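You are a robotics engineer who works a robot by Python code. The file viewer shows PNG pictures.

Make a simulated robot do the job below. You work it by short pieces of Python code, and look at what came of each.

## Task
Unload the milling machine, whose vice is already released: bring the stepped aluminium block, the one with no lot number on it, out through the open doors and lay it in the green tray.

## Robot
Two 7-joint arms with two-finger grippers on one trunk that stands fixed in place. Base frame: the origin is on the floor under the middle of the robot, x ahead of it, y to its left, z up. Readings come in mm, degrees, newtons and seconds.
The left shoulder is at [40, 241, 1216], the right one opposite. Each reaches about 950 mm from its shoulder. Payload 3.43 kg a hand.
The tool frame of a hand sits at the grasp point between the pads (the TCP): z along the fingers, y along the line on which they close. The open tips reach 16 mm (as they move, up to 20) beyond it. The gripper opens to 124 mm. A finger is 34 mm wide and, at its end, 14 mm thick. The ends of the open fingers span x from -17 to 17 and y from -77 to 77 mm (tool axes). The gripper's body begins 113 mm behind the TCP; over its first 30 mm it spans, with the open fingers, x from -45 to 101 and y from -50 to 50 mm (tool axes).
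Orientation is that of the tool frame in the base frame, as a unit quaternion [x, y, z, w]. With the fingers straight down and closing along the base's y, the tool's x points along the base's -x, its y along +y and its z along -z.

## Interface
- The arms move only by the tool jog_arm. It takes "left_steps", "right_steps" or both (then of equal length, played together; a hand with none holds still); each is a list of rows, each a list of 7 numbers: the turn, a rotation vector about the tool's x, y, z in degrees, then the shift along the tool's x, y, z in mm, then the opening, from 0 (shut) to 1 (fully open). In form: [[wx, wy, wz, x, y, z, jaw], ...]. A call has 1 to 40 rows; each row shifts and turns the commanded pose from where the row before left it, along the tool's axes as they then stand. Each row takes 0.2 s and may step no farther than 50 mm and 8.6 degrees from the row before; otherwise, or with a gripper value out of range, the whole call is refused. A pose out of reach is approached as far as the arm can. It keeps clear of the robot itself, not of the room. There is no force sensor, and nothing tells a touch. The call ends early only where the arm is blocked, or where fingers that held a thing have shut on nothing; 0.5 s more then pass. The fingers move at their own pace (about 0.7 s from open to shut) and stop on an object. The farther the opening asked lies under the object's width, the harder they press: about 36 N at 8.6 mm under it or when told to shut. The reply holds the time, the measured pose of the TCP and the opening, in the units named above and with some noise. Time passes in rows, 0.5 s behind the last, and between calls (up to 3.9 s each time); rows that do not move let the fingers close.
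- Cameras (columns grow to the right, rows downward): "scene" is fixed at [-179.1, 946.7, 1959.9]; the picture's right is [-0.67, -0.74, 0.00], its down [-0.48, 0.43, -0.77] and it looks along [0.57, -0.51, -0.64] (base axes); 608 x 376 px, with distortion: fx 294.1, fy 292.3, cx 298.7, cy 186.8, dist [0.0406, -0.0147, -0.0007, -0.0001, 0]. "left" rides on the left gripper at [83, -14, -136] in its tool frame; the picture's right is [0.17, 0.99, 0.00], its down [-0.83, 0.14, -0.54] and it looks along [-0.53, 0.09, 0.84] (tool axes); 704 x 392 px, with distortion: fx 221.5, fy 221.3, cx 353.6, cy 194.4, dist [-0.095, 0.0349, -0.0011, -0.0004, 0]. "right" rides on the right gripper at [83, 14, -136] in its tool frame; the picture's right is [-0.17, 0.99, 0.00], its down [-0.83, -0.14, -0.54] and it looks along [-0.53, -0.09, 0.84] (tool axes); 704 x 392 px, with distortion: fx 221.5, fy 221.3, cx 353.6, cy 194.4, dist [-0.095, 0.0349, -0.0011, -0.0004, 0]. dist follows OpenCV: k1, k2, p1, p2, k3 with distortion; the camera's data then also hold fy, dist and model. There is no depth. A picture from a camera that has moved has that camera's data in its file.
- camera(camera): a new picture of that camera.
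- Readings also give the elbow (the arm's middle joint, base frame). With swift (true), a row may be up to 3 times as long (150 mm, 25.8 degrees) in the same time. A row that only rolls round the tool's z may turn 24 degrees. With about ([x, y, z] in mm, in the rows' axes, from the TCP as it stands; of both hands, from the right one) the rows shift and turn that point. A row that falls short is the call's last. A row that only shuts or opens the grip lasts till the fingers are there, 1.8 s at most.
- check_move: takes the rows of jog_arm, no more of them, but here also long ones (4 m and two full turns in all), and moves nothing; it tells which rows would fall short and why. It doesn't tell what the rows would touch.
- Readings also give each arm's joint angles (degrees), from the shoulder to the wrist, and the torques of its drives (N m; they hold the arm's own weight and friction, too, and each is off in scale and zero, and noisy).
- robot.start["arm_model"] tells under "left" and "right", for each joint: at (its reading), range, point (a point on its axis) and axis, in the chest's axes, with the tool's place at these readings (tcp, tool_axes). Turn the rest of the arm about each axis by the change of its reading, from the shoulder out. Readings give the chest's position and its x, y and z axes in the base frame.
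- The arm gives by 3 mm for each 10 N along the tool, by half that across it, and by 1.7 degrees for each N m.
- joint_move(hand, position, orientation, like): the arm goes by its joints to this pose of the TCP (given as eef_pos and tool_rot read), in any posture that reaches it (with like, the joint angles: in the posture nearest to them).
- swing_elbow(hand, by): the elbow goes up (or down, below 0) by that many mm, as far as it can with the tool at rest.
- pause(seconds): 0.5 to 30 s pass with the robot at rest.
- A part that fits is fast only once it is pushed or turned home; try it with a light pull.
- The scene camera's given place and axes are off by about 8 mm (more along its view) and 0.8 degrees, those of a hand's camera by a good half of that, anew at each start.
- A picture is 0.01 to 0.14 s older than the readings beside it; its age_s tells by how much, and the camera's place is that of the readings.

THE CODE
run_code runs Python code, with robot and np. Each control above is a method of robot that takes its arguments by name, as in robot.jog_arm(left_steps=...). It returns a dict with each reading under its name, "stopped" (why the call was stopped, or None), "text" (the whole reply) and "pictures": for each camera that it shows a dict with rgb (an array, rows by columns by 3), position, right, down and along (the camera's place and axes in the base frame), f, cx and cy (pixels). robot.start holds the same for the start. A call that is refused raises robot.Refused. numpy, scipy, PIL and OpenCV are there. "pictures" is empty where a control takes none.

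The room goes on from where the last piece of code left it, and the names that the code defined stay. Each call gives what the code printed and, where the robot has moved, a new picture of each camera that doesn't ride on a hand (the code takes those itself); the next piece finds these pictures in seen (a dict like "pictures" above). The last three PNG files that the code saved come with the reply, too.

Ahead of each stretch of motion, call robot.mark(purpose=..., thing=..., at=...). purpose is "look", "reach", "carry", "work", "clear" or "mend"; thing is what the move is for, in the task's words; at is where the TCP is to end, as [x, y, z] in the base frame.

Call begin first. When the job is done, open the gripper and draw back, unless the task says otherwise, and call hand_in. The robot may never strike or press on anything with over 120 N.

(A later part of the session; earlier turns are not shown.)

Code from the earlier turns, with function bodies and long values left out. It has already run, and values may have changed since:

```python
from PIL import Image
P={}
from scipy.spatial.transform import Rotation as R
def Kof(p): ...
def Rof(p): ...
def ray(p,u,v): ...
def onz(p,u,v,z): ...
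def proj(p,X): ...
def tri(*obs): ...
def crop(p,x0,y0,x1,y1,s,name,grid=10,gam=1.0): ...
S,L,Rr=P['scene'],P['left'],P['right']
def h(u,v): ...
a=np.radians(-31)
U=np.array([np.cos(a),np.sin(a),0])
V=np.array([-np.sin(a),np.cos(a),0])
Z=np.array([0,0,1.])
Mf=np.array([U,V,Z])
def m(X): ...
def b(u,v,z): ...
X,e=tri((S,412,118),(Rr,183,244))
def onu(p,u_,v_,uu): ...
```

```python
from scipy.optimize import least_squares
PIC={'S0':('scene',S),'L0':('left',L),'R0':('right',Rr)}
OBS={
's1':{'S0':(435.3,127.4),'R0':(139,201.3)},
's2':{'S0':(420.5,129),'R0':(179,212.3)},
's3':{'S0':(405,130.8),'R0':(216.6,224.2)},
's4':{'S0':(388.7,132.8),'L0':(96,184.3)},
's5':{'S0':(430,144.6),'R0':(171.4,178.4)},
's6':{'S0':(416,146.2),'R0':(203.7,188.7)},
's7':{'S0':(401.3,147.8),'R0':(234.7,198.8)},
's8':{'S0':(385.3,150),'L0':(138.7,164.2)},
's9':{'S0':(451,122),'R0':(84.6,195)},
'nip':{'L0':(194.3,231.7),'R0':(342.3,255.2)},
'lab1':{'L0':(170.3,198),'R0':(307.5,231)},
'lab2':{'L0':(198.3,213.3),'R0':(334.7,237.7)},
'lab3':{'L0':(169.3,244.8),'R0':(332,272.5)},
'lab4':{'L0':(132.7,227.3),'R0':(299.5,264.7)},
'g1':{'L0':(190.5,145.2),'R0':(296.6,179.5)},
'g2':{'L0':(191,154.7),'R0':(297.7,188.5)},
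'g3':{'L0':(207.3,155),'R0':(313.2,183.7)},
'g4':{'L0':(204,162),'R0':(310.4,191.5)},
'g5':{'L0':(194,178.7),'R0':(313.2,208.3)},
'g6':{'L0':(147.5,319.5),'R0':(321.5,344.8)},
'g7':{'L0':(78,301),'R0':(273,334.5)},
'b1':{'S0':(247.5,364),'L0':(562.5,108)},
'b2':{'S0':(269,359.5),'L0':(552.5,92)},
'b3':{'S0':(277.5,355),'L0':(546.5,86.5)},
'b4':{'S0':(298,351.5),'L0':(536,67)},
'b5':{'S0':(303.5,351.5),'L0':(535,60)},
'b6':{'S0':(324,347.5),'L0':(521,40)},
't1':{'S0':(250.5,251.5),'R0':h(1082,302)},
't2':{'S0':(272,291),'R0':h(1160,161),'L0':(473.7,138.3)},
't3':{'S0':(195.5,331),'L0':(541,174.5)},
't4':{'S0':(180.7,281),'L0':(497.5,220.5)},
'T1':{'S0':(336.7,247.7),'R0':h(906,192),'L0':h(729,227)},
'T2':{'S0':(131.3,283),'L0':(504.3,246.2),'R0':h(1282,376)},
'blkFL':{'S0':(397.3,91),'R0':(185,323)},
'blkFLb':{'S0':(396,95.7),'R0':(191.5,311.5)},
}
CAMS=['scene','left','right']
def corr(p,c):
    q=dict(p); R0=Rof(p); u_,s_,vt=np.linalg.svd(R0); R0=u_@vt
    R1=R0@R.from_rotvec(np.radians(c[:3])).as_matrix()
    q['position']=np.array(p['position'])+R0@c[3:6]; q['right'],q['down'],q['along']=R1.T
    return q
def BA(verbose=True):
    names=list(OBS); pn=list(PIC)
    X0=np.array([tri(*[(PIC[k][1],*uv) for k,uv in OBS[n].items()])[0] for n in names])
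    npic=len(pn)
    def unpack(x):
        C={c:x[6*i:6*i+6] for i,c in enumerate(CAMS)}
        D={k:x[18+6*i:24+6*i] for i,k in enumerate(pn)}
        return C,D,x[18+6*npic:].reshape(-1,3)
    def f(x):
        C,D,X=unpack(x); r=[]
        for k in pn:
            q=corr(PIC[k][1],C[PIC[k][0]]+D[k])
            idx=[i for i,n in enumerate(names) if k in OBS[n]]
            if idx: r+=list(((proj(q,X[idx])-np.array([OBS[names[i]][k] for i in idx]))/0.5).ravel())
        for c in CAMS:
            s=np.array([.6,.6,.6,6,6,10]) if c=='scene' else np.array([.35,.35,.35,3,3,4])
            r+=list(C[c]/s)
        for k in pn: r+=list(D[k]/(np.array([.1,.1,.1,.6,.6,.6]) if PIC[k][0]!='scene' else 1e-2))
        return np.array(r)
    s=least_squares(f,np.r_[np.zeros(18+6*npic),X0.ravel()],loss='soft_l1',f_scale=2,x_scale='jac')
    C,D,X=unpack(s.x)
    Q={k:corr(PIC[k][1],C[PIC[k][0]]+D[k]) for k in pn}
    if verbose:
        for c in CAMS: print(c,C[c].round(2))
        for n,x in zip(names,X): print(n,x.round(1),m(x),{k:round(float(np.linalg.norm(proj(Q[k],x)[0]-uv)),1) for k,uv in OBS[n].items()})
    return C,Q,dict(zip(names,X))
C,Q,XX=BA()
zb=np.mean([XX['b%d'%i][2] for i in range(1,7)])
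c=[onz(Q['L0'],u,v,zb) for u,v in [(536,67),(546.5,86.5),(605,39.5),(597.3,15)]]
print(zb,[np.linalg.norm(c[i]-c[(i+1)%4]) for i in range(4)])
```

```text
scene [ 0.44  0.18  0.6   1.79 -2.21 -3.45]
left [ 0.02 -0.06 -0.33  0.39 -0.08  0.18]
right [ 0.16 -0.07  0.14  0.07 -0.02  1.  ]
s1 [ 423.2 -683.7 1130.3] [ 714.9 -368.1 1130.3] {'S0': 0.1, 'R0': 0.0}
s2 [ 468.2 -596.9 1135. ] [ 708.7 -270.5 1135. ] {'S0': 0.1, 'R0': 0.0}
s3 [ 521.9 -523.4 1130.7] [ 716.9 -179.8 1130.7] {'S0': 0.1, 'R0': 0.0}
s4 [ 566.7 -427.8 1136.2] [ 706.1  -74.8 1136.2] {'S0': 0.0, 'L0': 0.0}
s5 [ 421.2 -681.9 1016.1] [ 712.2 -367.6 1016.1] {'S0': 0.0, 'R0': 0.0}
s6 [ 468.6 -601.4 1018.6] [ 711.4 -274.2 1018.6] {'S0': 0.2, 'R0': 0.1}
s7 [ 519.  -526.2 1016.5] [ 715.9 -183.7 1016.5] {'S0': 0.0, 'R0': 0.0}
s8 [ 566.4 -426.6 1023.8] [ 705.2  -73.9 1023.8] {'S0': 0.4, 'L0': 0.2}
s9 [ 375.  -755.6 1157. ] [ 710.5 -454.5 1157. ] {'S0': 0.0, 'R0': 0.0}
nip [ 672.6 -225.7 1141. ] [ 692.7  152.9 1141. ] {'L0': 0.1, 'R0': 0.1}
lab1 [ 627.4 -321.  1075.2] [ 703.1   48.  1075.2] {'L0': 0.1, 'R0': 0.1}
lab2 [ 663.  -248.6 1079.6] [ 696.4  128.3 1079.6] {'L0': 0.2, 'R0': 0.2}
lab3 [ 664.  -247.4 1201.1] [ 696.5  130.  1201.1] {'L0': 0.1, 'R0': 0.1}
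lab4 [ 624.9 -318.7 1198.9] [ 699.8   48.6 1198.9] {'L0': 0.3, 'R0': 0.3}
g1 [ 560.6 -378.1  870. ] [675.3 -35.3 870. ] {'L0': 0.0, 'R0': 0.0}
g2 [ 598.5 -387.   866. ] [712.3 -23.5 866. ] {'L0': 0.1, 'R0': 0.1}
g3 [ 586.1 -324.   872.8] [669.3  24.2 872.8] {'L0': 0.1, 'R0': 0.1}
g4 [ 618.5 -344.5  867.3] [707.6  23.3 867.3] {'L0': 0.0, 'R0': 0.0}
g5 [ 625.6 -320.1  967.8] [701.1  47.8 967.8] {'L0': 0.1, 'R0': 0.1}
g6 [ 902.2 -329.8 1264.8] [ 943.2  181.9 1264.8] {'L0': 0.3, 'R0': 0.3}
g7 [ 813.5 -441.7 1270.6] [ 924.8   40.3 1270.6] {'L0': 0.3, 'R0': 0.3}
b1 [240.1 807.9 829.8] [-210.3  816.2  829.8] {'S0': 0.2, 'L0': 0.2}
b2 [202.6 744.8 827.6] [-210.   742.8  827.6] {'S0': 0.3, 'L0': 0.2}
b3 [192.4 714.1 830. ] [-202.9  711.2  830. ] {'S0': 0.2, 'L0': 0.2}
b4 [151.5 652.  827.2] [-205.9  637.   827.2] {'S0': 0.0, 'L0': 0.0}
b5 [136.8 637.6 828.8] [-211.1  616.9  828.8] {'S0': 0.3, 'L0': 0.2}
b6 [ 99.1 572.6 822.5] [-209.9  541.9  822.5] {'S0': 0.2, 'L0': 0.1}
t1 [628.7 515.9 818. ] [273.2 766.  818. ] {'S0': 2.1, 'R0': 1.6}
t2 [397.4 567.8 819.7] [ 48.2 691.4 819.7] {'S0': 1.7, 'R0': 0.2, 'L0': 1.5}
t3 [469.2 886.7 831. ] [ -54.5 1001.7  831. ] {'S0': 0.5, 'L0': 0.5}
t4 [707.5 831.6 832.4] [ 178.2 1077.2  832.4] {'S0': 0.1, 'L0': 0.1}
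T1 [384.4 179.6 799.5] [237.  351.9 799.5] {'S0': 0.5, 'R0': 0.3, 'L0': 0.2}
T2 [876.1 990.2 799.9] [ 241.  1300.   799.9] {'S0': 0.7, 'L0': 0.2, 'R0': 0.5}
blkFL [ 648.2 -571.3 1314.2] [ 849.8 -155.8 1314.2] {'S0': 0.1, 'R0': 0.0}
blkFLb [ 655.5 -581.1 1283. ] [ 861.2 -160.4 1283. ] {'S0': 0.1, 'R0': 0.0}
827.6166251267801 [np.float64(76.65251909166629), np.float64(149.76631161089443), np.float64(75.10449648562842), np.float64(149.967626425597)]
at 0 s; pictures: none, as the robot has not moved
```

```python
AM=robot.start['arm_model']; CH=np.array([0,0,1216.])
def fk(hand,q):
    A=AM[hand]; Rm=np.eye(3); t=np.zeros(3); pts=[]
    for i in range(7):
        p=np.array(A['point'][i]); ax=np.array(A['axis'][i]); ax=ax/np.linalg.norm(ax)
        pts.append(Rm@p+t+CH)
        Ri=R.from_rotvec(ax*np.radians(q[i]-A['at'][i])).as_matrix()
        t=Rm@(p-Ri@p)+t; Rm=Rm@Ri
    return Rm@np.array(A['tcp'])+t+CH, Rm@np.array(A['tool_axes']).T, np.array(pts)
def ik(hand,p,Rt,q0,w=0.002):
    rg=np.array(AM[hand]['range'],float); q0=np.clip(q0,rg[:,0]+.01,rg[:,1]-.01)
    def f(q):
        P_,R_,_=fk(hand,q); return np.r_[P_-p,np.degrees(R.from_matrix(R_@Rt.T).as_rotvec())*4,w*(q-q0)]
    s=least_squares(f,q0,bounds=(rg[:,0],rg[:,1]),max_nfev=60); return s.x,np.linalg.norm(s.fun[:6])
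def Rtool(z,x):
    z=np.array(z,float);z/=np.linalg.norm(z);x=np.array(x,float);x-=z*(x@z);x/=np.linalg.norm(x);return np.array([x,np.cross(z,x),z]).T
for q4 in (2,5,10,15,20,25,30,40):
    q=np.array(AM['right']['at']);q[3]=q4;pts=fk('right',q)[2];print(q4,np.linalg.norm(pts[5]-pts[1]).round(1))
rng=np.random.default_rng(0)
for sx in (-1,1):
  for th in (26,32):
    t=np.radians(th);Rt=Rtool(b(np.sin(t),0,-np.cos(t)),sx*V)
    q,e=ik('right',b(887,-231,1305),Rt,np.array(AM['right']['at']));print(sx,th,q.round(),round(e,1),m(fk('right',q)[2][3]))
def state():
    r=robot.camera(camera='scene'); return r
def pose(r,hand): return np.array(r[hand+'_eef_pos'],float),R.from_quat(r[hand+'_tool_rot']).as_matrix()
def rows_from(poses,jaws):
    out=[]
    for (p0,R0),(p1,R1),j in zip(poses[:-1],poses[1:],jaws):
        out.append([float(x) for x in np.r_[np.degrees(R.from_matrix(R0.T@R1).as_rotvec()),R0.T@(p1-p0),j]])
    return out
p0,R0=pose(robot.start,'right')
for sx in (-1,1):
  for th in (0,20,26,32):
    t=np.radians(th);Rt=Rtool(b(np.sin(t),0,-np.cos(t)),sx*V)
    print(sx,th,robot.check_move(right_steps=rows_from([(p0,R0),(b(887,-231,1305),Rt)],[1]))['text'])
```

```text
2 700.0
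5 701.0
10 701.8
15 701.2
20 699.2
25 696.0
30 691.4
40 678.3
-1 26 [ 143.   62. -147.   91. -152.   54. -172.] 236.2 [ 434.3 -390.2 1348.4]
-1 32 [ 143.   64. -147.   91. -157.   52. -172.] 218.5 [ 433.9 -394.5 1342.3]
1 26 [ 126.   43. -108.   26. -125.  110. -116.] 0.0 [ 481.4 -257.5 1376.8]
1 32 [ 126.   52. -102.   45. -132.  106. -104.] 0.0 [ 473.2 -313.6 1357.2]
-1 0 right hand would fall short: row 1 (row 1: joint 7 at its end (1 is at the shoulder); short by 613.0 mm and 59.0 degrees; no clear posture reaches the last pose from here)
-1 20 right hand would fall short: row 1 (row 1: joint 7 at its end (1 is at the shoulder); short by 614.0 mm and 62.0 degrees; no clear posture reaches the last pose from here; it does with the tool turned by [-15.0, -26.0, 0.0] degrees about the base axes)
-1 26 right hand would fall short: row 1 (row 1: joint 7 at its end (1 is at the shoulder); short by 614.0 mm and 64.0 degrees; another posture of the arm reaches the last pose)
-1 32 right hand would fall short: row 1 (row 1: joint 7 at its end (1 is at the shoulder); short by 614.0 mm and 66.0 degrees; another posture of the arm reaches the last pose)
1 0 right hand would fall short: row 1 (row 1: joint 3, 7 at its end (1 is at the shoulder); short by 143.0 mm and 27.0 degrees; no clear posture reaches the last pose from here)
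1 20 right hand would fall short: row 1 (row 1: the arm is stretched; short by 30.0 mm and 6.0 degrees; no clear posture reaches the last pose from here; it does with the tool turned by [6.0, -28.0, 7.0] degrees about the base axes)
1 26 every row is in reach
1 32 every row is in reach
at 0 s; pictures: scene
```

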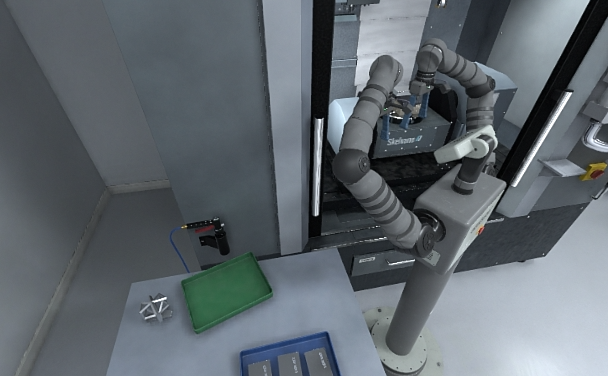

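```python
def snap(c,n=6):
    rs=[robot.camera(camera=c) for _ in range(n)]
    ps=[r['pictures'][c] for r in rs]; q=dict(ps[0])
    q['rgb']=np.mean([p['rgb'] for p in ps],0).round().astype(np.uint8)
    for k in ('position','right','down','along'): q[k]=np.mean([p[k] for p in ps],0)
    q['r']=rs[-1]
    for hd in ('left','right'):
        q[hd+'_pose']=(np.mean([r[hd+'_eef_pos'] for r in rs],0),R.from_quat([r[hd+'_tool_rot'] for r in rs]).mean().as_matrix())
    return q
R0a=snap('right',10); S0a=snap('scene',10); L0a=snap('left',10)
print(R0a['r']['time_s'],R0a['position'],Rr['position'])
def stretch(p,lo,hi):
    q=dict(p);q['rgb']=np.clip((p['rgb'].astype(float)-lo)/(hi-lo)*255,0,255).astype(np.uint8);return q
crop(stretch(R0a,120,220),90,280,210,355,10,'a.png')
crop(stretch(S0a,100,230),385,75,420,105,25,'b.png')
PIC={'S0':('scene',S0a),'L0':('left',L0a),'R0':('right',R0a)}
C,Q,XX=BA(False);print(C,m(XX['blkFL']),m(XX['blkFLb']),XX['T1'])
```

```text
Traceback (most recent call last):
  File "code8", line 10, in <module>
    R0a=snap('right',10); S0a=snap('scene',10); L0a=snap('left',10)
  File "code8", line 8, in snap
    q[hd+'_pose']=(np.mean([r[hd+'_eef_pos'] for r in rs],0),R.from_quat([r[hd+'_tool_rot'] for r in rs]).mean().as_matrix())
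                            ~^^^^^^^^^^^^^^^
KeyError: 'left_eef_pos'
at 0 s; pictures: none, as the robot has not moved
```

```python
def snap(c,n=6):
    rs=[robot.camera(camera=c) for _ in range(n)]
    ps=[r['pictures'][c] for r in rs]; q=dict(ps[0])
    q['rgb']=np.mean([p['rgb'] for p in ps],0).round().astype(np.uint8)
    for k in ('position','right','down','along'): q[k]=np.mean([p[k] for p in ps],0)
    q['text']=rs[-1]['text']; q['pstd']=np.std([p['position'] for p in ps],0)
    return q
R0a=snap('right',10); S0a=snap('scene',10); L0a=snap('left',10)
print(R0a['text'],R0a['position'],R0a['pstd'],Rr['position'])
def stretch(p,lo,hi):
    q=dict(p);q['rgb']=np.clip((p['rgb'].astype(float)-lo)/(hi-lo)*255,0,255).astype(np.uint8);return q
crop(stretch(R0a,120,220),90,280,210,355,10,'a.png')
crop(stretch(S0a,100,230),385,75,420,105,25,'b.png')
PIC={'S0':('scene',S0a),'L0':('left',L0a),'R0':('right',R0a)}
C,Q,XX=BA(False);print(C,m(XX['blkFL']),m(XX['blkFLb']),XX['T1'])
```

```text
taken [ 230.1 -118.4 1552.5] [2.84217094e-14 0.00000000e+00 0.00000000e+00] [ 230.1 -118.4 1552.5]
{'scene': array([ 0.44343459,  0.17942068,  0.5990902 ,  1.79123887, -2.21217515,
       -3.4545547 ]), 'left': array([ 0.01527546, -0.05857238, -0.33209618,  0.39041775, -0.08333482,
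        0.18301405]), 'right': array([ 0.1626939 , -0.07023721,  0.14298105,  0.0715617 , -0.02075058,
        1.00223684])} [ 849.8 -155.8 1314.2] [ 861.2 -160.4 1283. ] [384.40101711 179.62195981 799.52471229]
at 0 s; pictures: a.png, b.png
```

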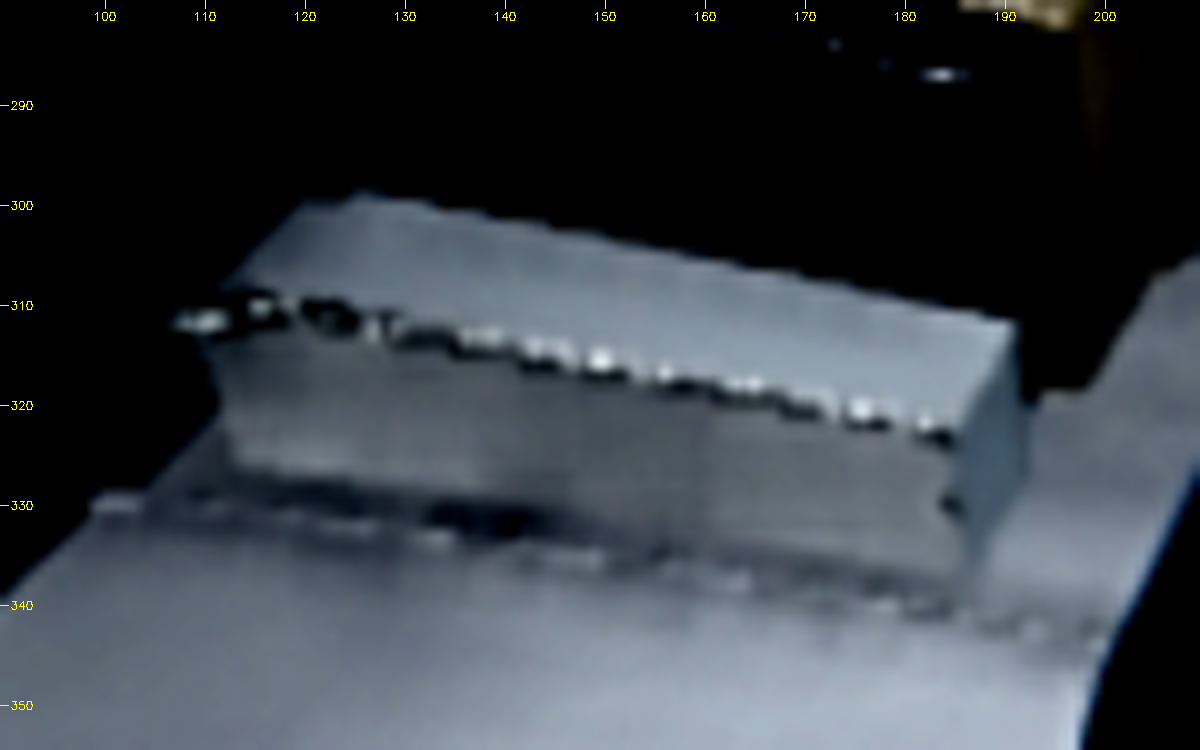

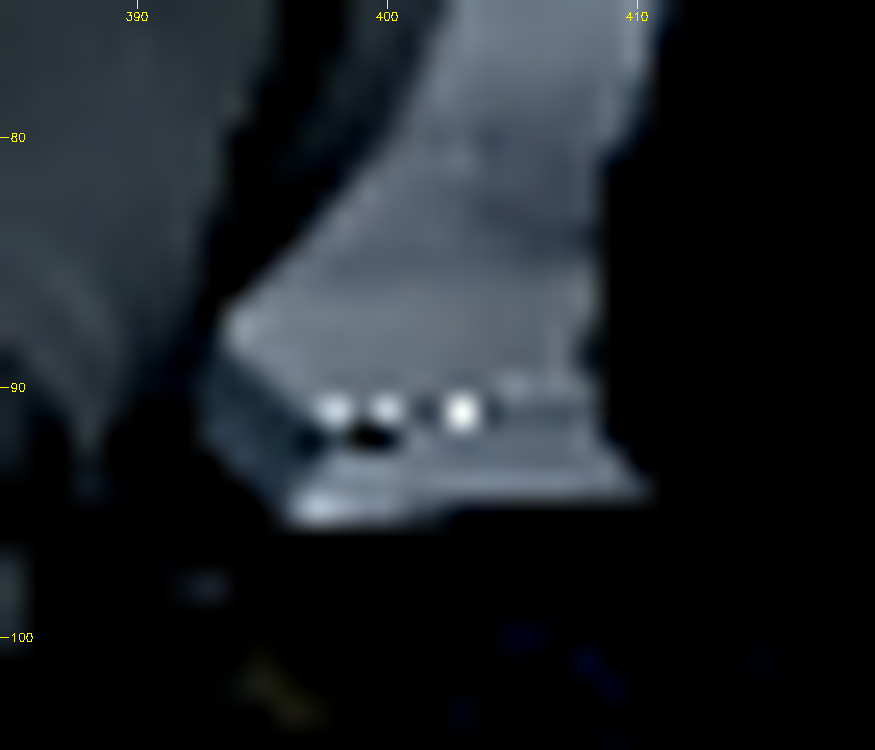

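```python
from scipy.spatial.transform import Slerp
from scipy.interpolate import PchipInterpolator
from scipy.spatial.transform import RotationSpline
CMD={hd:pose(robot.start,hd) for hd in ('left','right')}
JAW={'left':1.,'right':1.}
LAST=robot.start
def path(keys,n=None,step=35,ang=7.,ease=True):
    Ps=np.array([k[0] for k in keys]);Rs=R.from_matrix([k[1] for k in keys])
    d=[max(np.linalg.norm(Ps[i+1]-Ps[i])/step,np.degrees((Rs[i].inv()*Rs[i+1]).magnitude())/ang,1e-3) for i in range(len(keys)-1)]
    T=np.r_[0,np.cumsum(d)]
    if n is None: n=max(2,int(np.ceil(T[-1]*(1.25 if ease else 1))))
    s=np.linspace(0,1,n+1)
    if ease:
        w=np.minimum(1,np.minimum(np.arange(n)+.7,n-np.arange(n)-.3)/max(1,0.2*n)); s=np.r_[0,np.cumsum(w)]/w.sum()
    s=np.clip(s*T[-1],0,T[-1])
    pp=PchipInterpolator(T,Ps)(s); rr=(Slerp(T,Rs) if len(keys)==2 else RotationSpline(T,Rs))(s).as_matrix()
    return list(zip(pp,rr))
def show(r):
    print('stopped',r['stopped'],'t',r['time_s'])
    for hd in ('left','right'):
        p,Rm=pose(r,hd); print(hd,p,'m',m(p),'err',m(p-CMD[hd][0]),(Mf@np.degrees(R.from_matrix(Rm@CMD[hd][1].T).as_rotvec())).round(1),'gap',r[hd+'_finger_gap'],'q',r[hd+'_joint angles'],'tq',r[hd+'_joint torques'],'elb',m(r[hd+'_elbow']))
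def go(check=False,**kw):
    global LAST
    args={}
    for hd,(ps,jw) in kw.items():
        if np.isscalar(jw): jw=[jw]*(len(ps)-1)
        args[hd+'_steps']=rows_from(ps,jw)
    t=robot.check_move(**args)['text']
    if check or 'every row is in reach' not in t:
        print(len(ps)-1,'rows; check:',t); return None
    r=robot.jog_arm(**args); LAST=r
    for hd,(ps,jw) in kw.items():
        CMD[hd]=ps[-1] if r['stopped'] is None else pose(r,hd); JAW[hd]=args[hd+'_steps'][-1][6]
    show(r); return r
k1=(b(650,-130,1415),Rtool(b(.3,-.2,-.93),b(np.cos(np.radians(150)),np.sin(np.radians(150)),0)))
ps=path([CMD['right'],k1])
robot.mark(purpose='reach',thing='stepped aluminium block',at=k1[0].tolist())
r=go(right=(ps,1))
R1=snap('right',1)
im=Image.fromarray(R1['rgb']);im.resize((1408,784),Image.LANCZOS).save('a.png')
```

```text
stopped None t 3.2
left [ 314.1  132.5 1415.6] m [ 201.   275.3 1415.6] err [-0.1 -0.1  0. ] [0. 0. 0.] gap 124.0 q [150.8, 31.3, -93.4, 91.4, -96.7, 150.9, -171.4] tq [11.47, -3.3, 7.1, -7.07, 0.04, 0.12, 0.02] elb [ -35.   451.6 1501.5]
right [ 489.6 -446.8 1414.8] m [ 649.8 -130.8 1414.8] err [-0.2 -0.8 -0.2] [-0.1 -0.  -0.2] gap 123.8 q [159.5, 38.0, -134.8, 70.6, -124.0, 142.5, -162.9] tq [14.95, -7.22, 6.9, -4.51, -0.48, -0.24, 0.13] elb [ 372.9 -301.  1490.9]
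at 3 s; pictures: scene, a.png
```

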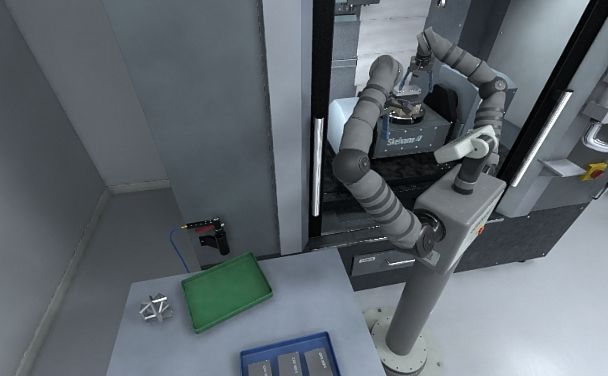

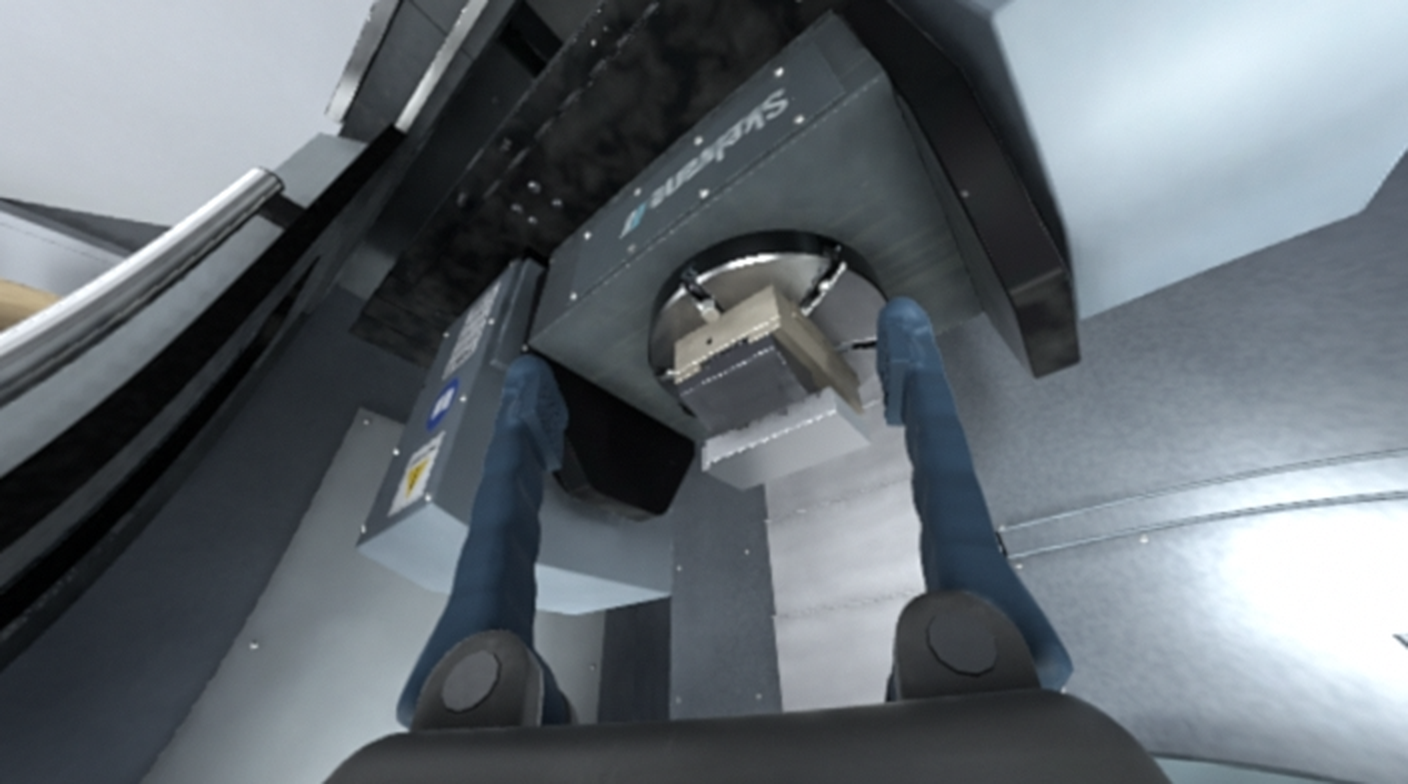

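```python
S1=seen['scene']
crop(R1,325,130,455,255,9,'a.png')
crop(stretch(R1,110,210),340,185,445,255,12,'b.png',grid=5)
crop(R1,250,0,450,190,6,'c.png')
```

```text
at 3 s; pictures: a.png, b.png, c.png
```

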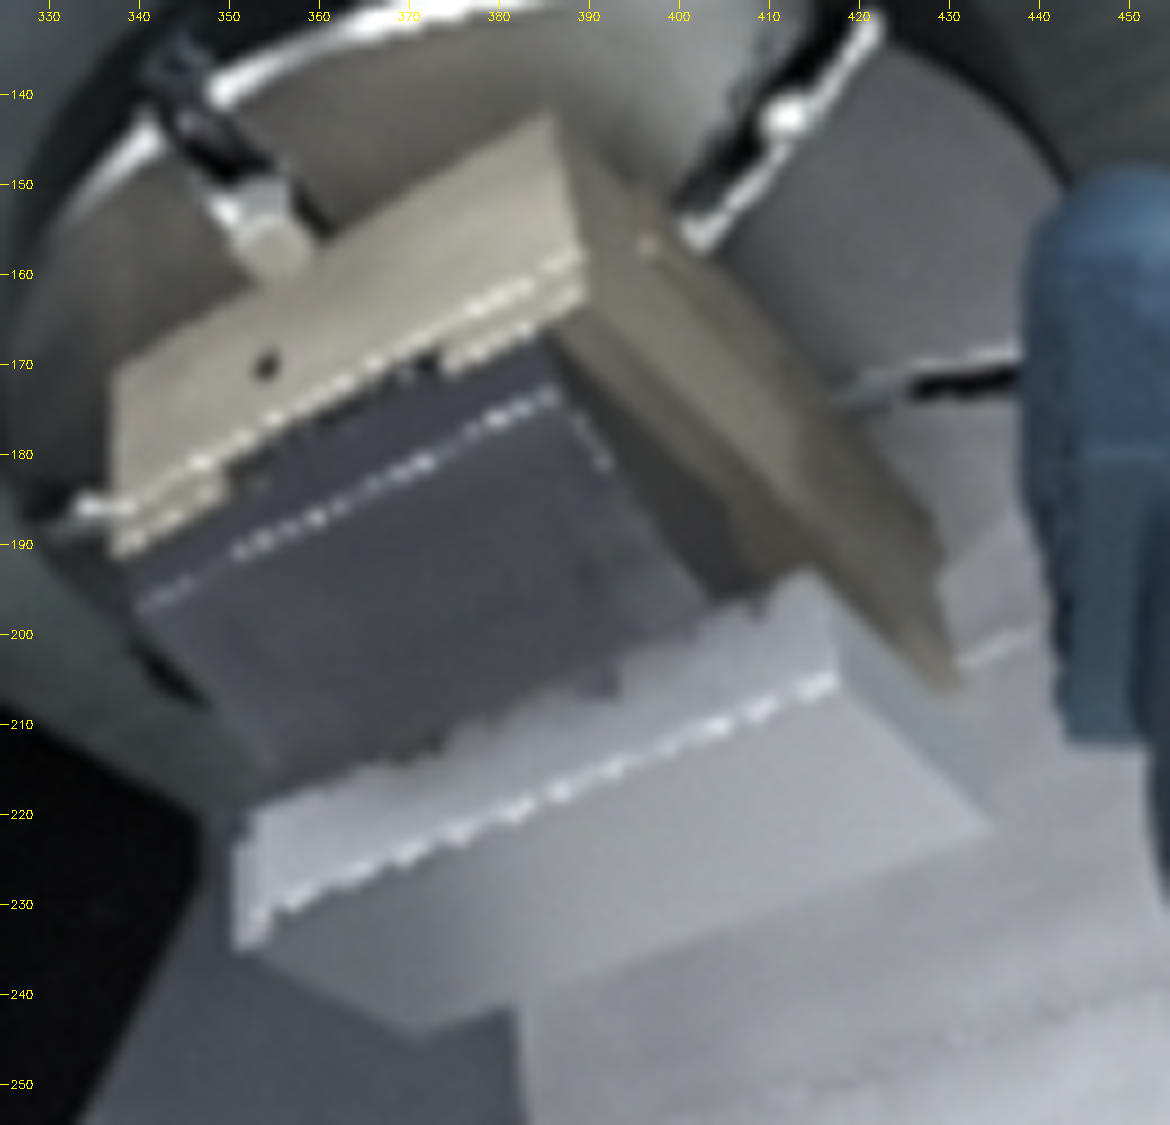

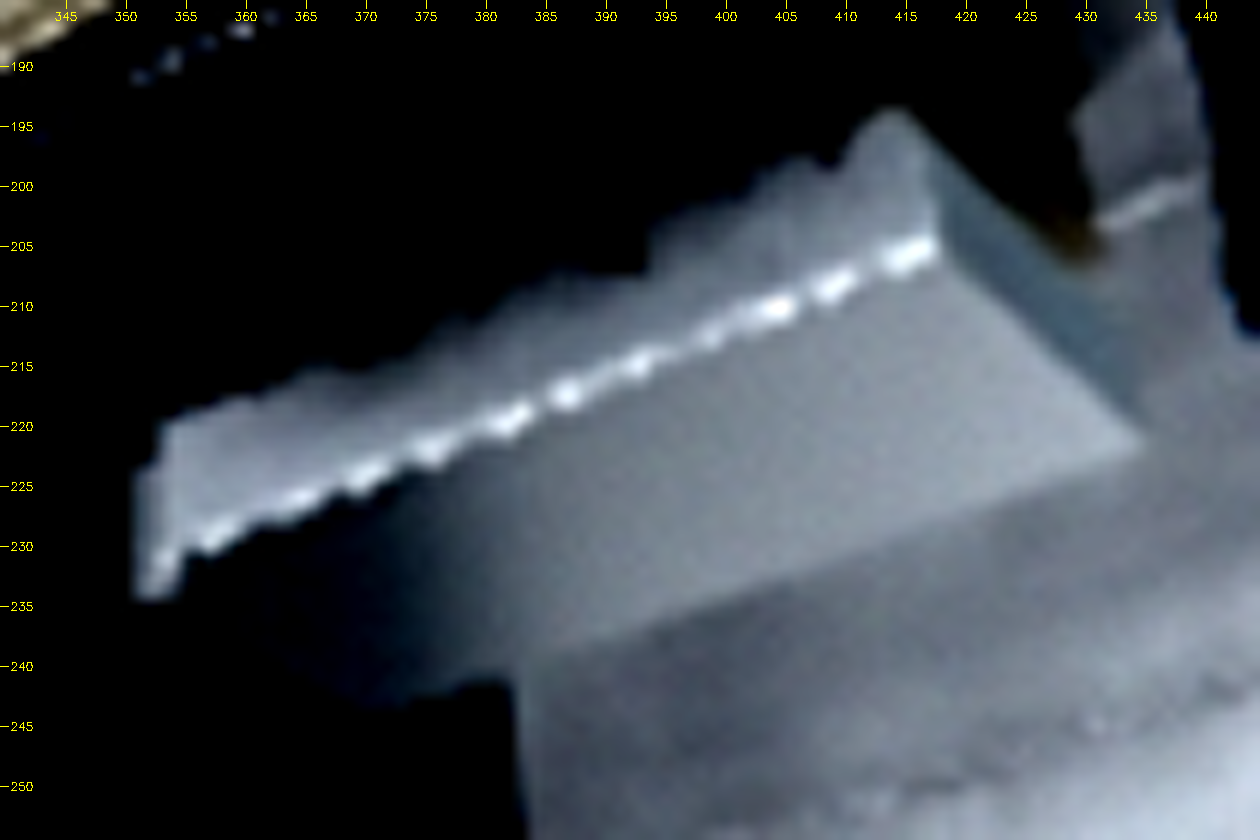

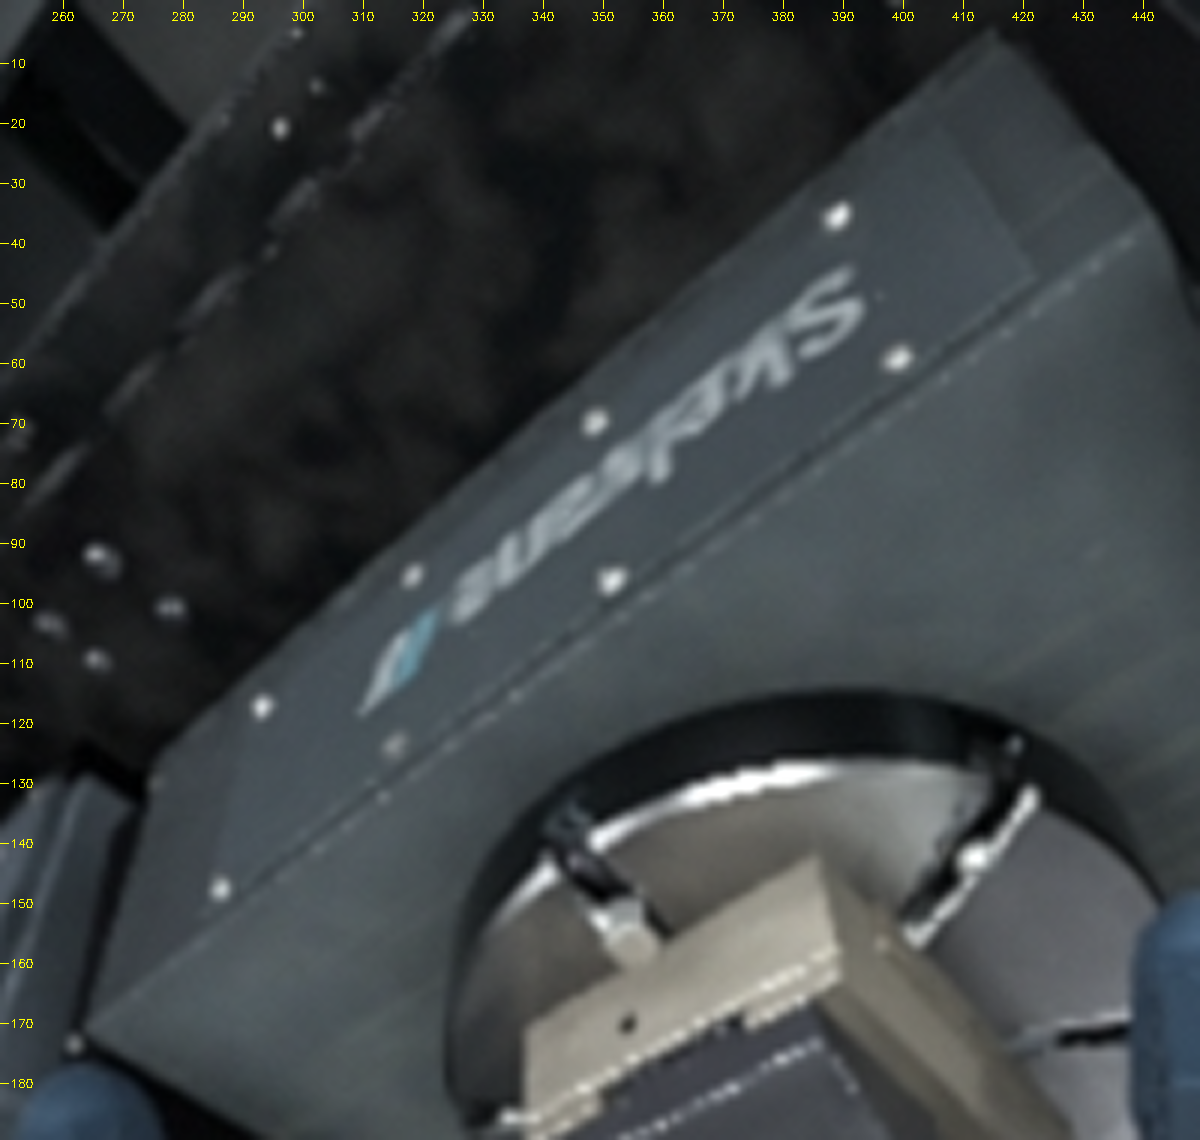

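```python
PIC['R1']=('right',R1)
for n,uv in {'s1':(286.3,147.6),'s2':(315.3,123.6),'s3':(351.5,96.2),'s4':(399.2,59.2),'s5':(293.2,117.1),'s6':(318.3,95.3),'s7':(348.8,69.8),'s8':(389.1,35.4),'s9':(262,173.3),'blkFL':(417.7,205),'blkFLb':(414.7,192.8)}.items(): OBS[n]['R1']=uv
OBS['hole']={'R0':(170,264.2),'R1':(354.2,170.2)}
OBS['blkFR']={'R0':(107,311.5),'R1':(350.7,234.5)}
OBS['blkBL']={'R0':(186,337.5),'R1':(435,221.3)}
OBS['blkBR']={'R0':(113,326),'R1':(370.5,245)}
OBS['v1']={'R0':(140,268.8),'R1':(336.7,191.5)}
OBS['v2']={'R0':(196.3,282),'R1':(390,162.5)}
OBS['v3']={'R0':(158,250.7),'R1':(337.3,170.5)}
OBS['v4']={'R0':(208,263.7),'R1':(386,142)}
OBS['j1']={'R0':(136.3,276),'R1':(339.5,197.5)}
OBS['j2']={'R0':(188,287.3),'R1':(386.3,173)}
OBS['h1']={'R0':(157.8,128.5),'R1':(257.7,103.4)}
OBS['h2']={'R0':(159,138),'R1':(265.4,109.3)}
OBS['h3']={'R0':(174.6,133),'R1':(265.8,92.2)}
OBS['h4']={'R0':(175.8,145),'R1':(277.8,100.8)}
C,Q,XX=BA()
crop(S1,370,0,470,130,8,'a.png',gam=.8)
```

```text
scene [ 0.46  0.16  0.48  1.36 -0.6  -7.85]
left [ 0.06 -0.13 -0.48 -0.25  0.29  0.48]
right [ 0.17 -0.17  0.   -1.72  1.07  1.29]
s1 [ 426.4 -691.7 1128.6] [ 721.8 -373.3 1128.6] {'S0': 0.2, 'R0': 0.1, 'R1': 0.2}
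s2 [ 474.6 -609.3 1128.4] [ 720.6 -277.8 1128.4] {'S0': 0.2, 'R0': 0.1, 'R1': 0.1}
s3 [ 524.7 -528.6 1129.4] [ 722.  -182.9 1129.4] {'S0': 0.2, 'R0': 0.2, 'R1': 0.1}
s4 [ 576.5 -441.9 1127.9] [ 721.7  -81.9 1127.9] {'S0': 0.2, 'L0': 0.2, 'R1': 0.2}
s5 [ 425.5 -692.8 1010.8] [ 721.6 -374.7 1010.8] {'S0': 0.1, 'R0': 0.0, 'R1': 0.1}
s6 [ 473.8 -612.4 1012.3] [ 721.5 -280.9 1012.3] {'S0': 0.3, 'R0': 0.2, 'R1': 0.1}
s7 [ 522.7 -532.2 1013.6] [ 722.2 -186.9 1013.6] {'S0': 0.1, 'R0': 0.1, 'R1': 0.1}
s8 [ 576.5 -442.4 1011.6] [ 722.   -82.3 1011.6] {'S0': 0.5, 'L0': 0.2, 'R1': 0.0}
s9 [ 379.9 -771.7 1150.9] [ 723.1 -465.8 1150.9] {'S0': 0.2, 'R0': 0.1, 'R1': 0.1}
nip [ 676.  -228.7 1139.3] [ 697.2  152.2 1139.3] {'L0': 0.1, 'R0': 0.1}
lab1 [ 630.8 -324.7 1073.4] [ 707.9   46.5 1073.4] {'L0': 0.0, 'R0': 0.0}
lab2 [ 666.4 -251.9 1077.6] [ 701.   127.3 1077.6] {'L0': 0.2, 'R0': 0.2}
lab3 [ 667.4 -250.3 1199.8] [ 701.   129.2 1199.8] {'L0': 0.0, 'R0': 0.0}
lab4 [ 628.2 -322.1 1197.8] [ 704.4   47.4 1197.8] {'L0': 0.2, 'R0': 0.2}
g1 [ 563.6 -382.9  867.2] [680.3 -37.9 867.2] {'L0': 0.0, 'R0': 0.0}
g2 [ 601.7 -391.7  863.3] [717.5 -25.9 863.3] {'L0': 0.1, 'R0': 0.1}
g3 [ 589.2 -328.4  869.9] [674.2  21.9 869.9] {'L0': 0.1, 'R0': 0.1}
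g4 [ 621.7 -349.   864.4] [712.7  21.1 864.4] {'L0': 0.0, 'R0': 0.0}
g5 [ 628.9 -324.1  965.4] [706.   46.1 965.4] {'L0': 0.1, 'R0': 0.1}
g6 [ 907.1 -332.7 1264.1] [ 948.9  182.1 1264.1] {'L0': 0.2, 'R0': 0.3}
g7 [ 818.1 -445.3 1270.2] [ 930.6   39.6 1270.2] {'L0': 0.3, 'R0': 0.3}
b1 [239.3 809.6 823.5] [-211.8  817.2  823.5] {'S0': 0.2, 'L0': 0.2}
b2 [201.7 746.  821.5] [-211.3  743.3  821.5] {'S0': 0.3, 'L0': 0.2}
b3 [191.5 715.1 824. ] [-204.1  711.6  824. ] {'S0': 0.2, 'L0': 0.2}
b4 [150.5 652.5 821.3] [-207.1  636.8  821.3] {'S0': 0.0, 'L0': 0.0}
b5 [135.7 638.  823. ] [-212.3  616.7  823. ] {'S0': 0.3, 'L0': 0.2}
b6 [ 97.9 572.5 816.9] [-211.   541.2  816.9] {'S0': 0.2, 'L0': 0.1}
t1 [630.8 516.4 812.1] [274.7 767.5 812.1] {'S0': 2.1, 'R0': 1.6}
t2 [398.  568.2 813.8] [ 48.5 692.  813.8] {'S0': 1.8, 'R0': 0.2, 'L0': 1.5}
t3 [469.9 889.2 824.4] [ -55.2 1004.2  824.4] {'S0': 0.4, 'L0': 0.5}
t4 [709.8 834.2 825.8] [ 178.7 1080.6  825.8] {'S0': 0.1, 'L0': 0.1}
T1 [385.5 177.6 794.4] [239.  350.8 794.4] {'S0': 0.5, 'R0': 0.3, 'L0': 0.2}
T2 [879.2 994.2 792.4] [ 241.6 1305.   792.4] {'S0': 0.6, 'L0': 0.2, 'R0': 0.5}
blkFL [ 652.  -576.  1314.2] [ 855.5 -158.  1314.2] {'S0': 0.1, 'R0': 0.1, 'R1': 0.1}
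blkFLb [ 654.8 -580.  1285.9] [ 860.  -159.9 1285.9] {'S0': 0.4, 'R0': 0.3, 'R1': 0.1}
hole [ 562.1 -626.8 1217.5] [ 804.7 -247.8 1217.5] {'R0': 0.0, 'R1': 0.0}
blkFR [ 580.8 -708.7 1314.5] [ 862.8 -308.3 1314.5] {'R0': 0.0, 'R1': 0.1}
blkBL [ 713.3 -612.4 1316. ] [ 926.8 -157.5 1316. ] {'R0': 0.3, 'R1': 0.2}
blkBR [ 646.1 -758.6 1308.7] [ 944.5 -317.4 1308.7] {'R0': 0.1, 'R1': 0.1}
v1 [ 539.5 -668.4 1244.4] [ 806.7 -295.  1244.4] {'R0': 0.2, 'R1': 0.2}
v2 [ 604.2 -563.6 1243. ] [ 808.2 -172.  1243. ] {'R0': 0.0, 'R1': 0.0}
v3 [ 539.2 -667.1 1189.8] [ 805.7 -294.1 1189.8] {'R0': 0.2, 'R1': 0.2}
v4 [ 604.5 -565.1 1187.5] [ 809.2 -173.  1187.5] {'R0': 0.3, 'R1': 0.2}
j1 [ 544.2 -665.6 1260.4] [ 809.3 -290.2 1260.4] {'R0': 0.0, 'R1': 0.0}
j2 [ 601.1 -574.9 1258.2] [ 811.3 -183.2 1258.2] {'R0': 0.4, 'R1': 0.3}
h1 [ 303.7 -787.2  856.6] [ 665.8 -518.3  856.6] {'R0': 0.1, 'R1': 0.1}
h2 [ 331.2 -792.4  868.7] [ 692.  -508.6  868.7] {'R0': 0.1, 'R1': 0.2}
h3 [ 327.5 -737.7  859.1] [ 660.7 -463.7  859.1] {'R0': 0.1, 'R1': 0.2}
h4 [ 365.4 -755.2  861.8] [ 702.1 -459.1  861.8] {'R0': 0.1, 'R1': 0.1}
at 3 s; pictures: a.png
```

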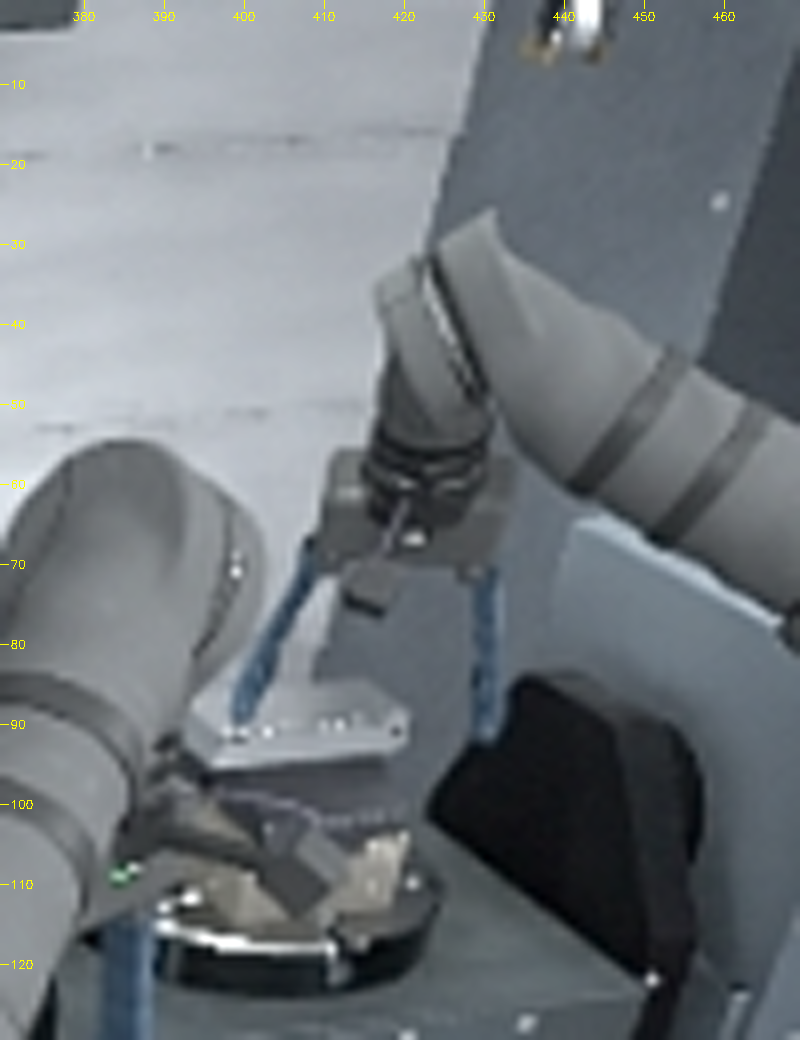

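```python
crop(L0a,160,135,300,370,5,'a.png',gam=.7)
crop(L0a,400,165,530,385,5,'b.png',gam=.7)
L1=snap('left',1)
Image.fromarray(L1['rgb']).resize((1408,784),Image.LANCZOS).save('c.png')
```

```text
at 3 s; pictures: a.png, b.png, c.png
```

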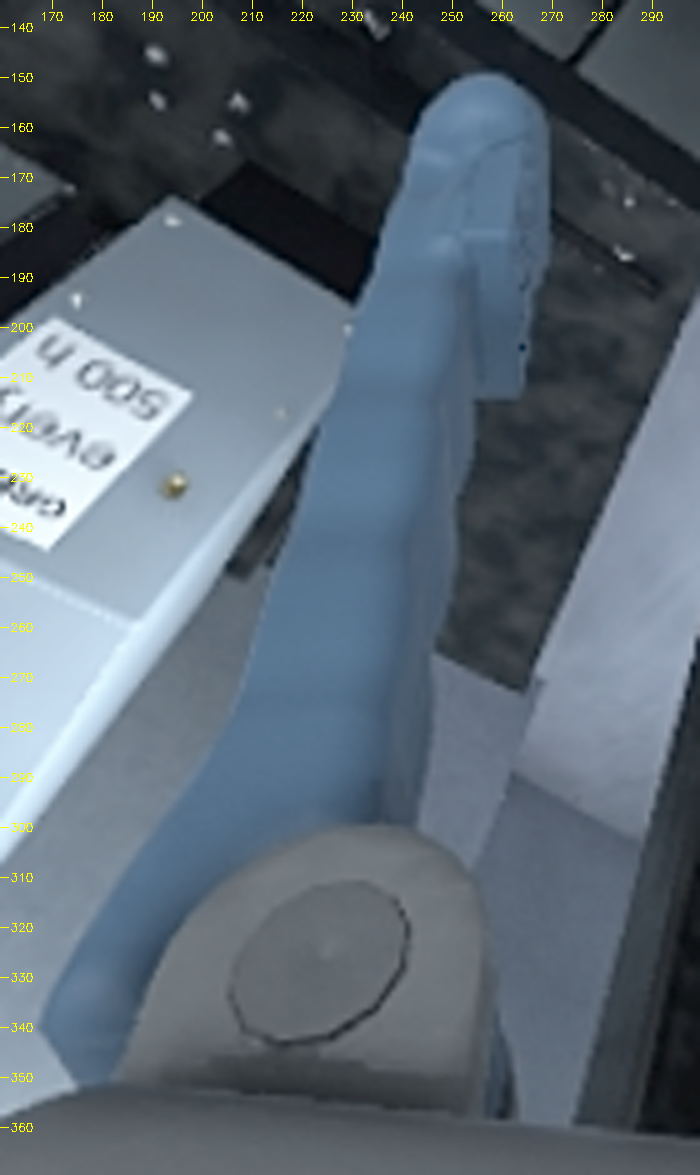

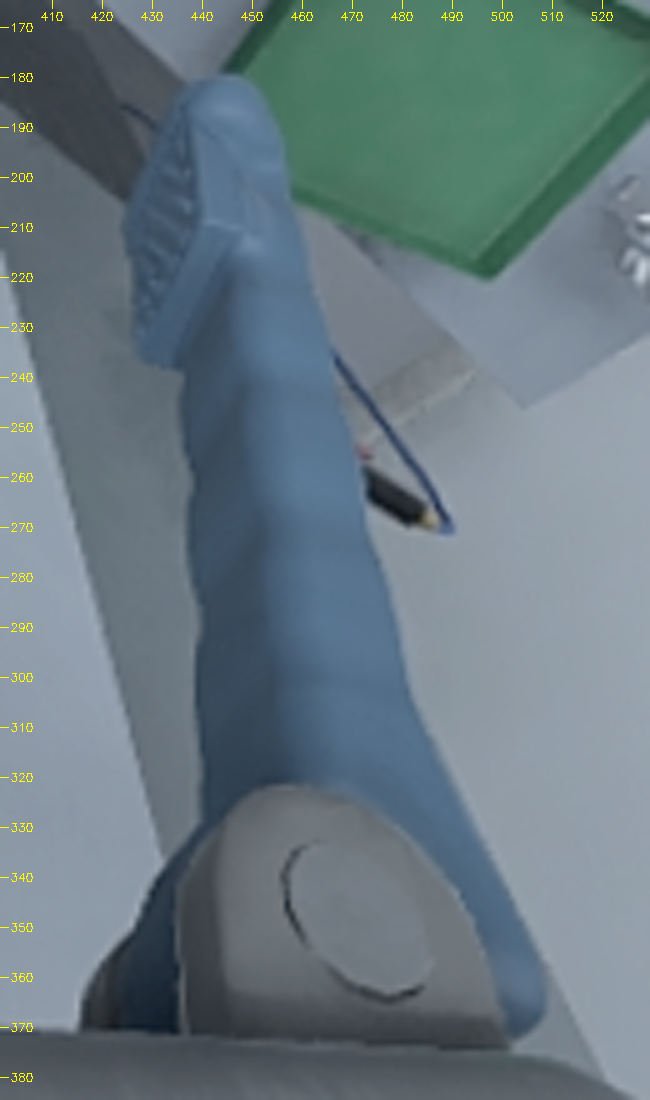

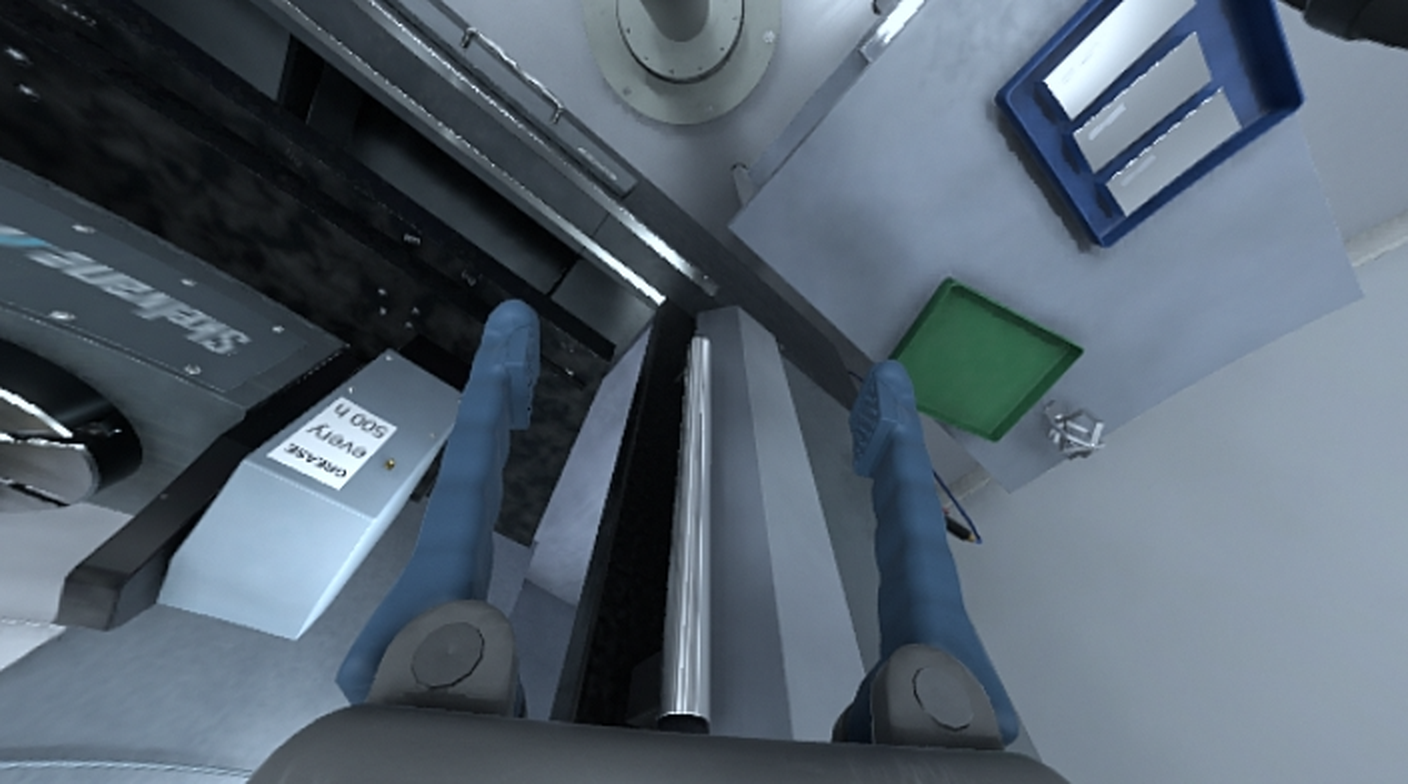

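```python
pl,Rl=pose(robot.start,'left'); q=Q['L0']
def tcam(q,p,Rm,mirror=False):
    t=dict(q); Mi=np.diag([1,-1,1]) if mirror else np.eye(3)
    t['position']=Mi@Rm.T@(q['position']-p)
    for k in ('right','down','along'): t[k]=Mi@Rm.T@q[k]
    return t
tA=tcam(q,pl,Rl,True);tB=tcam(q,pl,Rl)
print(tB['position'])
for n,A_,B_ in [('heel near',(262.5,181),(439.5,209)),('heel far',(264.5,214),(427,236)),('tip near',(266,161),(438,186)),('tip top',(256,149),(445,179)),('pivot',(224.5,325),(470,348)),('knob',(249,183.5),(449,213)),('butt',(168,339),(509,364)),('waist out',(208,275),(481,302)),('waist in',(236,275),(455,300))]:
    print(n,tri((tA,*A_),(tB,*B_)))
def onx(t,u,v,x):
    o,d=ray(t,u,v);return (o+d*(x-o[0])/d[0]).round(1)
print('far',[onx(tB,u,v,-16) for u,v in [(424.5,209),(427,236),(436,239),(437,260),(439,300),(440,328)]])
print('near',[onx(tB,u,v,16) for u,v in [(438,186),(439.5,209),(445,179),(455,190),(460,210),(468,245),(476,280),(448,235),(452,270),(456,310)]])
# right hand's finger as seen by the left camera at the start
crop(L0a,0,105,130,200,8,'a.png',gam=.7)
crop(R0a,585,105,704,200,8,'b.png',gam=.7)
```

```text
[  84.57486976  -14.10004713 -134.85182581]
heel near (array([ 0.8, 64.5, -3.4]), [0.7, 0.7])
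heel far (array([-25.5,  63.4,  -5.9]), [0.0, 0.0])
tip near (array([ 3.7, 71.3, 24.7]), [0.7, 0.7])
tip top (array([-1.9, 91.2, 55. ]), [0.1, 0.1])
pivot (array([  1.6,  44.9, -99. ]), [0.3, 0.3])
knob (array([-4.6, 75.7,  0.2]), [0.1, 0.1])
butt (array([  -2.9,   62.2, -102.7]), [0.3, 0.3])
waist out (array([ -1.5,  62. , -77.8]), [0.5, 0.5])
waist in (array([ -8.2,  53.6, -72.4]), [0.3, 0.3])
far [array([-16. ,  64.4,  18. ]), array([-16. ,  56.8, -17. ]), array([-16. ,  63.1, -19. ]), array([-16. ,  57.4, -39.4]), array([-16. ,  49.5, -68.3]), array([-16. ,  45.1, -83.4])]
near [array([16. , 58.9,  1.9]), array([ 16. ,  49.7, -28.3]), array([16. , 69.5, 15.9]), array([16. , 71.5, -0.1]), array([ 16. ,  64.3, -26. ]), array([ 16. ,  55.4, -57.5]), array([ 16. ,  49.5, -78.8]), array([ 16. ,  46.6, -51.6]), array([ 16. ,  40. , -74.6]), array([ 16. ,  34.7, -93. ])]
at 3 s; pictures: a.png, b.png
```

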